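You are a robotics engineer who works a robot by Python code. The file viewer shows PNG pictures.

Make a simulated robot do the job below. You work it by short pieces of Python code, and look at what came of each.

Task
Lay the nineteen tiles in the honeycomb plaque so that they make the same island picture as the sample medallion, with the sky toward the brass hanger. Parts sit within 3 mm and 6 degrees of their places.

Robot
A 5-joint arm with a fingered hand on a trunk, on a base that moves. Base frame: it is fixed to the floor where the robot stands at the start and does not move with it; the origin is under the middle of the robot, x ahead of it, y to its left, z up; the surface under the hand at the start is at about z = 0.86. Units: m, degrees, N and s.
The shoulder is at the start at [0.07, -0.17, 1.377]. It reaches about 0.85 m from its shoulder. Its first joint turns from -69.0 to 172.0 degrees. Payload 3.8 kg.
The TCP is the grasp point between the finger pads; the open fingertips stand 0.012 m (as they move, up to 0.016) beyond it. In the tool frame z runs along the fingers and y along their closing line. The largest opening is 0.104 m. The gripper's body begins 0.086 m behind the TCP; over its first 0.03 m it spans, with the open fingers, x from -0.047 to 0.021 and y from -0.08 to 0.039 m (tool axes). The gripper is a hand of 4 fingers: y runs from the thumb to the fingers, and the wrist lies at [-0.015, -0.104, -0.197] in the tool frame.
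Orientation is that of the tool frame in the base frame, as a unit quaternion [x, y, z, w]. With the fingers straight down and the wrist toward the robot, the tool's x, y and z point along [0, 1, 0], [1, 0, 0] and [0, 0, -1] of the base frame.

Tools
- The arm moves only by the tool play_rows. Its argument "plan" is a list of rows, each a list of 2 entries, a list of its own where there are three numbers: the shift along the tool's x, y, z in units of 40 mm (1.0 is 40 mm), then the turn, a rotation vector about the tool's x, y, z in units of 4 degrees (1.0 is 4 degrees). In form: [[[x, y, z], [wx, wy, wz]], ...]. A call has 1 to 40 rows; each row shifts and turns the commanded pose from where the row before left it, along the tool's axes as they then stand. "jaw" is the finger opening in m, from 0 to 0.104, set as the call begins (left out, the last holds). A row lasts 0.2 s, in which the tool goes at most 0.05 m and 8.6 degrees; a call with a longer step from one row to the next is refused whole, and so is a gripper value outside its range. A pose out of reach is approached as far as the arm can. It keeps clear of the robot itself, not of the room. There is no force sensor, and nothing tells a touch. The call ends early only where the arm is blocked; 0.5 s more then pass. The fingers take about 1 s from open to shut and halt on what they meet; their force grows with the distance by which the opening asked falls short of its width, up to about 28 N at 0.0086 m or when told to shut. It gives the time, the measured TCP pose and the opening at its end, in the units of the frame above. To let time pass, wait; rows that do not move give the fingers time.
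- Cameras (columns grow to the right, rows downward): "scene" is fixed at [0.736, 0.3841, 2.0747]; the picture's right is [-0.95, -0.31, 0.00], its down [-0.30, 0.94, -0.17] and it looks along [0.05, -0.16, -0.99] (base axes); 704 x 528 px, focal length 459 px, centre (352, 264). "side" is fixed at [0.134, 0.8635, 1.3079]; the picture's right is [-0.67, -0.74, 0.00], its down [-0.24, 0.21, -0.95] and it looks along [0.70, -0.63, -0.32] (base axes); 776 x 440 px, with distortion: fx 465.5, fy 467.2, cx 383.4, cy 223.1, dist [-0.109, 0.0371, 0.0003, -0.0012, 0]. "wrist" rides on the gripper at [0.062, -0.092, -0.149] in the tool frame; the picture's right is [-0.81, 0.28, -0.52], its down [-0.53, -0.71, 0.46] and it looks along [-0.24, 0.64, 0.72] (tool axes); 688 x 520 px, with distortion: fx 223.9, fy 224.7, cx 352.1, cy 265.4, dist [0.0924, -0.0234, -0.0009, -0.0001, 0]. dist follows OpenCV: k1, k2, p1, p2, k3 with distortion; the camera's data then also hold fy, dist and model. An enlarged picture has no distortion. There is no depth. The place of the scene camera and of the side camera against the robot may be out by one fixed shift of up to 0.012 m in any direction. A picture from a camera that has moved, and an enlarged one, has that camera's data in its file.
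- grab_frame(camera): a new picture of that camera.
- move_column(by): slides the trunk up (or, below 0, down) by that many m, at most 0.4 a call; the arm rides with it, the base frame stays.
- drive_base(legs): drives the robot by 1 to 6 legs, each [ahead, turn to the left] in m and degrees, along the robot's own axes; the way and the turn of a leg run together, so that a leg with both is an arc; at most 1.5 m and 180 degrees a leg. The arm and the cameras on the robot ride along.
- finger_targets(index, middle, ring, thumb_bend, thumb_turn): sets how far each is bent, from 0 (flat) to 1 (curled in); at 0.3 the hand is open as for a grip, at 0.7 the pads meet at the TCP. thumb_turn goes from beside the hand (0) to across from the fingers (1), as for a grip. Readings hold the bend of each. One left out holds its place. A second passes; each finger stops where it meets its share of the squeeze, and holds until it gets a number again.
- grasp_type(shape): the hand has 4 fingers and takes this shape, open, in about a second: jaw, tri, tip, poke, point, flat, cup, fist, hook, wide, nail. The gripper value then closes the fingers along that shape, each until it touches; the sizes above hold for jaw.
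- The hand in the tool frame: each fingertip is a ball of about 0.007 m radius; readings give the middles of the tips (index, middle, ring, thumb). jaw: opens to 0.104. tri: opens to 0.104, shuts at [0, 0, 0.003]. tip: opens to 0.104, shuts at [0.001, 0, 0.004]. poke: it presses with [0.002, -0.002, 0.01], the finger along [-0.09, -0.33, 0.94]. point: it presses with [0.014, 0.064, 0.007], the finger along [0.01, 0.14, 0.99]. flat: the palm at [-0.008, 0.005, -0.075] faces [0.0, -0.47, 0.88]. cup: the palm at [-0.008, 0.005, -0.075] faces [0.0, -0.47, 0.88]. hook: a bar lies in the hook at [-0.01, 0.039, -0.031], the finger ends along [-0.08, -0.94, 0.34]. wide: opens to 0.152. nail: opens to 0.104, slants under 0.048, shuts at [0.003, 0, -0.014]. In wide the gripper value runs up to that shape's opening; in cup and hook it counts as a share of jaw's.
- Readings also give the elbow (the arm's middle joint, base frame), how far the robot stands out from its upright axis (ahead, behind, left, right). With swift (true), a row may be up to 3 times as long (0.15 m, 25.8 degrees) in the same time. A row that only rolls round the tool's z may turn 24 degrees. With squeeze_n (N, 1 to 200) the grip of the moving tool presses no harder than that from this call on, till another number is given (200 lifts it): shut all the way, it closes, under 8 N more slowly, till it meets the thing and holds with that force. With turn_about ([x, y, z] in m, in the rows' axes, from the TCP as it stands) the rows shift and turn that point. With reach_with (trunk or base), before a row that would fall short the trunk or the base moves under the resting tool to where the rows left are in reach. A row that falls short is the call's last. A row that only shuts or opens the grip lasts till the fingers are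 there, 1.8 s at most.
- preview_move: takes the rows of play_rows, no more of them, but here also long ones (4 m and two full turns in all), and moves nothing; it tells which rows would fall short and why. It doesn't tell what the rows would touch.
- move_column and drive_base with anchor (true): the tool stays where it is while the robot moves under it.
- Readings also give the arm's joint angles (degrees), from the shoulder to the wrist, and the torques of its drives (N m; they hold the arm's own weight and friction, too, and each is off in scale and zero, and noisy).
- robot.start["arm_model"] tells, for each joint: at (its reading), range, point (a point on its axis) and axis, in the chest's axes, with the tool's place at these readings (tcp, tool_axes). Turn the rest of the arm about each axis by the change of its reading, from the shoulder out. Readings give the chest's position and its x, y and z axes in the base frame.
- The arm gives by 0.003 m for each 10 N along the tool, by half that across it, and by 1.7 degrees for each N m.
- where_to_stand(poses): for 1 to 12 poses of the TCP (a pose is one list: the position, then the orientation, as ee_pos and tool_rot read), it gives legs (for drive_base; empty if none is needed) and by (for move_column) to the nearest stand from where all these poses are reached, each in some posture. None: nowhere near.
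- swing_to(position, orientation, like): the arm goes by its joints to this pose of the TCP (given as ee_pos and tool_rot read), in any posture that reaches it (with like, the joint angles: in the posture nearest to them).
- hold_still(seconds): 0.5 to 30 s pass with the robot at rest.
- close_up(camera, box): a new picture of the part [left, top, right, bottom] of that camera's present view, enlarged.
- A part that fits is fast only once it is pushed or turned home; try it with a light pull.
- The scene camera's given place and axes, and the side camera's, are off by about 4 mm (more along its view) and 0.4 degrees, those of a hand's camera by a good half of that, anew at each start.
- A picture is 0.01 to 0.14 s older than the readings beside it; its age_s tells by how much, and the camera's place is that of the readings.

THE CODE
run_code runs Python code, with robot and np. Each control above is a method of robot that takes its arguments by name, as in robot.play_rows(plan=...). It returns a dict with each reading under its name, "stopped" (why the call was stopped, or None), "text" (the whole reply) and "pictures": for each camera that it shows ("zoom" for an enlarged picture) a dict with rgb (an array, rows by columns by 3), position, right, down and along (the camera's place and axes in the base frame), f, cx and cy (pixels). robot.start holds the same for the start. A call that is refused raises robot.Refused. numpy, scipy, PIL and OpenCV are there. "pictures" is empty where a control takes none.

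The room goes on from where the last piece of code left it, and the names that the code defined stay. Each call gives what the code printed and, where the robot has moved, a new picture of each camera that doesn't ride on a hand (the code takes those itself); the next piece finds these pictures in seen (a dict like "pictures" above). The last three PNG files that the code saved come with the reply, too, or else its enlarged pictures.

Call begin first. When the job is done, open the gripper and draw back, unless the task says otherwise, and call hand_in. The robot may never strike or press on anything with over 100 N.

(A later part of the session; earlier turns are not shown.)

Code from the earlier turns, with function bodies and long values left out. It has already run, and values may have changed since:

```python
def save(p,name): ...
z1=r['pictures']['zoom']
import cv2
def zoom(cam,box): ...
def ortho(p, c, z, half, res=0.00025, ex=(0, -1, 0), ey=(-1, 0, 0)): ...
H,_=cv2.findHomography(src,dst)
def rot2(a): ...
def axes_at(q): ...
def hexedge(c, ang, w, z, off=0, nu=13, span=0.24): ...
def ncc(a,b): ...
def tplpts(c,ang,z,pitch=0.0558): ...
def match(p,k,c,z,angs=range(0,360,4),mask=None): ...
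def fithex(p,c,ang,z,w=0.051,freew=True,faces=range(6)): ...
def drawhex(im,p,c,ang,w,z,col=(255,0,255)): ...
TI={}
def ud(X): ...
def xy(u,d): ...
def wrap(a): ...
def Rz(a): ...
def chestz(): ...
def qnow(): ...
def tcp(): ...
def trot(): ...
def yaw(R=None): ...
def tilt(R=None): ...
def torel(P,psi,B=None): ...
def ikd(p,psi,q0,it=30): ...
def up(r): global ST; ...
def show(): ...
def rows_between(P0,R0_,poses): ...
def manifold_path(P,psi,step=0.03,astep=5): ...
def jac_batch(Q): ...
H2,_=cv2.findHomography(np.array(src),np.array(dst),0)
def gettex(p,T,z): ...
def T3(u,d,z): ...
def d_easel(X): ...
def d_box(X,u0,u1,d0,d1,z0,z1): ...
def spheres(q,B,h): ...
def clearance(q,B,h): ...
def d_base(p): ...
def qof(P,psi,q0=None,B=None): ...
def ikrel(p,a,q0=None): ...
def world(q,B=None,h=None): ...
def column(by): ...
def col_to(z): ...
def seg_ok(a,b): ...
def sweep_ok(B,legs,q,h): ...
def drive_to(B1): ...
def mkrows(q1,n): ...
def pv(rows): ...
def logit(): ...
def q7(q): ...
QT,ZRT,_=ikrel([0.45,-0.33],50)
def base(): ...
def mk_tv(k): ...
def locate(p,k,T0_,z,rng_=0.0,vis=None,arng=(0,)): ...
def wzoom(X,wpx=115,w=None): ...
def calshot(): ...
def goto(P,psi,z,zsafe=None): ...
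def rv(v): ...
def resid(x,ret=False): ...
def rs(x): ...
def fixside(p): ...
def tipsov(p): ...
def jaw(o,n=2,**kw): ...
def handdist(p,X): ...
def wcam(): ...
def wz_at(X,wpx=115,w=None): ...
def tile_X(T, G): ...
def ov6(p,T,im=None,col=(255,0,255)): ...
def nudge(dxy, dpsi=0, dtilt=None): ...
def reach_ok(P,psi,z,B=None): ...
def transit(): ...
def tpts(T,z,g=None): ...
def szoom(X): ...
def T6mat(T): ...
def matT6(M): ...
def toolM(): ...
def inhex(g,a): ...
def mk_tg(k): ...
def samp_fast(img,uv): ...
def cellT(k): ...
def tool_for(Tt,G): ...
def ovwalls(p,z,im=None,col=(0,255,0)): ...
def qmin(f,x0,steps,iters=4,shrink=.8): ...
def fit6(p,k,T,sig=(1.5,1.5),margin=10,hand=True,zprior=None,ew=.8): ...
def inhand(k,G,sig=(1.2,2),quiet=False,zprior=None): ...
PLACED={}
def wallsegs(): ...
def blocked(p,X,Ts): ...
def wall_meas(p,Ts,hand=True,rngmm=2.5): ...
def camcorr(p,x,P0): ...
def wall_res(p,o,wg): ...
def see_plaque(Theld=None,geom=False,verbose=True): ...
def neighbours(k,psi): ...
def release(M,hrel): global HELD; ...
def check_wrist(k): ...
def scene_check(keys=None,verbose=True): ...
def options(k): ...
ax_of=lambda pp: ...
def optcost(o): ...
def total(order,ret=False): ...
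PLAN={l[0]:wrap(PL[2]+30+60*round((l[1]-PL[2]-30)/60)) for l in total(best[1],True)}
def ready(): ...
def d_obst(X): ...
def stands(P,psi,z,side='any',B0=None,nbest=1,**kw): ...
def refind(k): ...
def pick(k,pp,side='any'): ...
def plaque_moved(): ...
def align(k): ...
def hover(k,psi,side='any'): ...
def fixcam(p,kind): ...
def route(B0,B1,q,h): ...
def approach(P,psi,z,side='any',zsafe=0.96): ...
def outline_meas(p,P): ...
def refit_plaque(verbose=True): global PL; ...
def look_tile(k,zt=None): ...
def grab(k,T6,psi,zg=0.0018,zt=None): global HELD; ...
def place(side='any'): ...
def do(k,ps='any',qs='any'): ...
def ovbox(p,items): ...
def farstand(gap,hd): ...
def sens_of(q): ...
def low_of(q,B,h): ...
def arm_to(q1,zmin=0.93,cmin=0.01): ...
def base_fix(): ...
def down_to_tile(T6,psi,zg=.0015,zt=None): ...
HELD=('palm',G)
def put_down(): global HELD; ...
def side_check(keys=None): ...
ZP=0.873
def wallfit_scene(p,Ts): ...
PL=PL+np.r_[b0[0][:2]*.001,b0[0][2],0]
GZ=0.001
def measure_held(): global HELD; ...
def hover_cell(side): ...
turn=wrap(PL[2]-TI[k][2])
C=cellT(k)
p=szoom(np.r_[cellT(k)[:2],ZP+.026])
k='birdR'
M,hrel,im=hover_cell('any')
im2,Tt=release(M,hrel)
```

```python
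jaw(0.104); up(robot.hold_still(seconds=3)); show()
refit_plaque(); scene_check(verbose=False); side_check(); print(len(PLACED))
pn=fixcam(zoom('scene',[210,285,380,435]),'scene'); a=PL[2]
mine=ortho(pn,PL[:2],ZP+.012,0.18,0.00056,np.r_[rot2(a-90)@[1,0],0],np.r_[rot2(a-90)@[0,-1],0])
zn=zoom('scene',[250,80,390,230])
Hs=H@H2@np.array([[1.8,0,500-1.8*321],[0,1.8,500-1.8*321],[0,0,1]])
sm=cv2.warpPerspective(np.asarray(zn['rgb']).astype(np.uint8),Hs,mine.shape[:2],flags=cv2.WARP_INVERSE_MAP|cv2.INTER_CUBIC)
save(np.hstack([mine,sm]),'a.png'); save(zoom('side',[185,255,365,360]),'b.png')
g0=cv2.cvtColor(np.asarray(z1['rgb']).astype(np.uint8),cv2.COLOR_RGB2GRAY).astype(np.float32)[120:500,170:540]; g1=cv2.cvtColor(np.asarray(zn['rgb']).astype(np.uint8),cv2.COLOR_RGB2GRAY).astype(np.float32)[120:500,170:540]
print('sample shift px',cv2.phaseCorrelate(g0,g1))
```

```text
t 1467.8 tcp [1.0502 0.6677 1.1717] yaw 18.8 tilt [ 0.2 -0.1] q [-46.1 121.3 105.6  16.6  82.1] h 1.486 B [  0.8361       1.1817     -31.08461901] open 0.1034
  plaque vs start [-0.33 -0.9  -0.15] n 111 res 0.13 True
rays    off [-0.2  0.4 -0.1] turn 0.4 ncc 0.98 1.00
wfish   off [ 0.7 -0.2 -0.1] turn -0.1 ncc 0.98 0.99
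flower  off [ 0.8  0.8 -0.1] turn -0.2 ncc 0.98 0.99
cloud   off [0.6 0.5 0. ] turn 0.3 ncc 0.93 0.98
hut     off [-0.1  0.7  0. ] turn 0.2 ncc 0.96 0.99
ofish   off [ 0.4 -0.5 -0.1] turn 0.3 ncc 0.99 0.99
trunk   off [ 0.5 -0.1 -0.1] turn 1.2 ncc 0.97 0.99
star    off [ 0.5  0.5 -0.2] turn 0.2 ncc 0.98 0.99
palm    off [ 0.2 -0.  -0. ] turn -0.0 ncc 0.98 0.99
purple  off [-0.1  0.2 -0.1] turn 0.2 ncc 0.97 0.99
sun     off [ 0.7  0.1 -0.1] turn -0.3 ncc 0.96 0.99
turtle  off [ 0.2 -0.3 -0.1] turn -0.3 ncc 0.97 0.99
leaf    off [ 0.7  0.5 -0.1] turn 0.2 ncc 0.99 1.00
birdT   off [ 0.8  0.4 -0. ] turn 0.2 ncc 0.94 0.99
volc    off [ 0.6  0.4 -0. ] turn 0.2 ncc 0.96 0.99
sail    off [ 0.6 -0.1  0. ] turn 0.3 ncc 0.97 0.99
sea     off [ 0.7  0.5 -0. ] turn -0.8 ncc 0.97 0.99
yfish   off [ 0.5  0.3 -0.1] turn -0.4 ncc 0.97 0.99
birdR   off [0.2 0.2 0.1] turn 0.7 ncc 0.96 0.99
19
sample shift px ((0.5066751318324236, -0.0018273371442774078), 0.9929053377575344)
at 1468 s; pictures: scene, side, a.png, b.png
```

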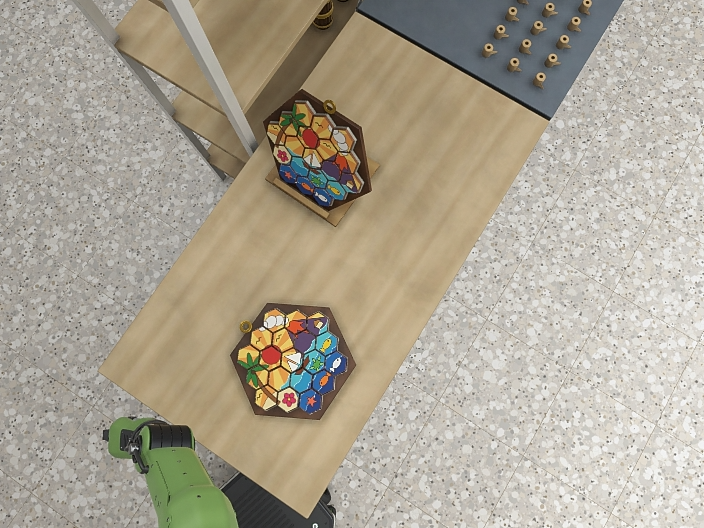

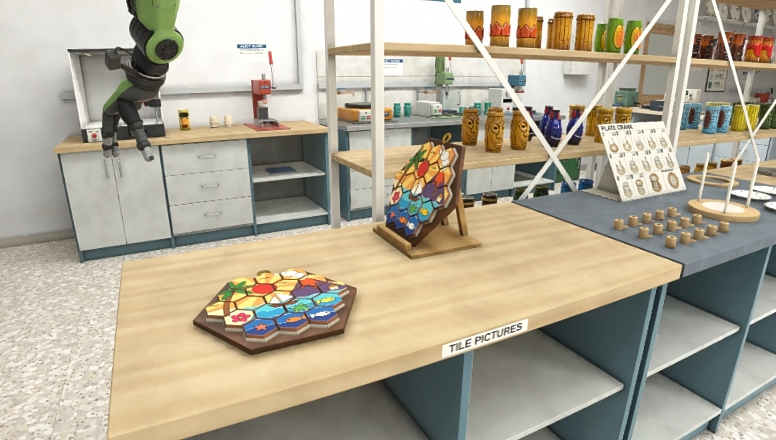

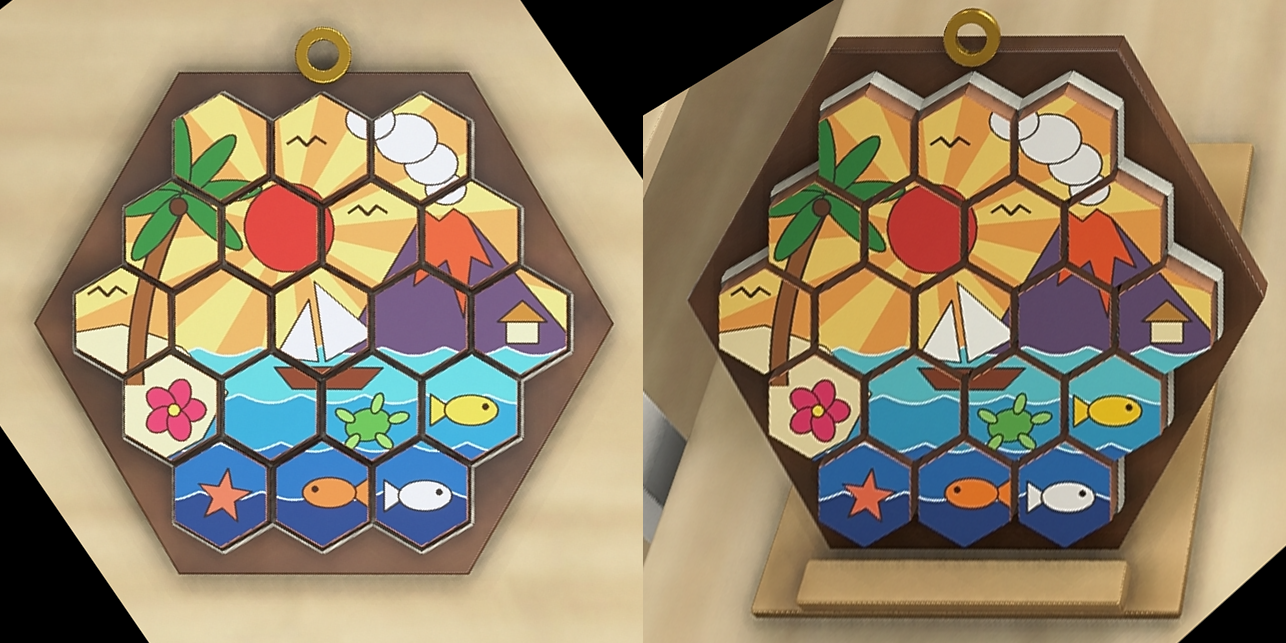

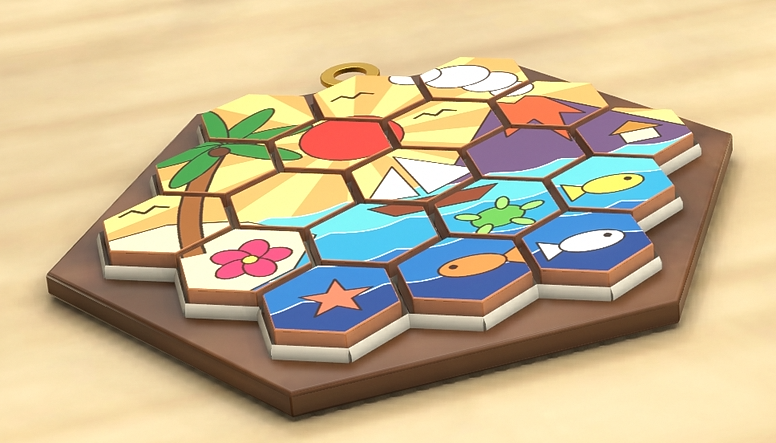

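Request:
hand_in()

```text
Handed in.
```

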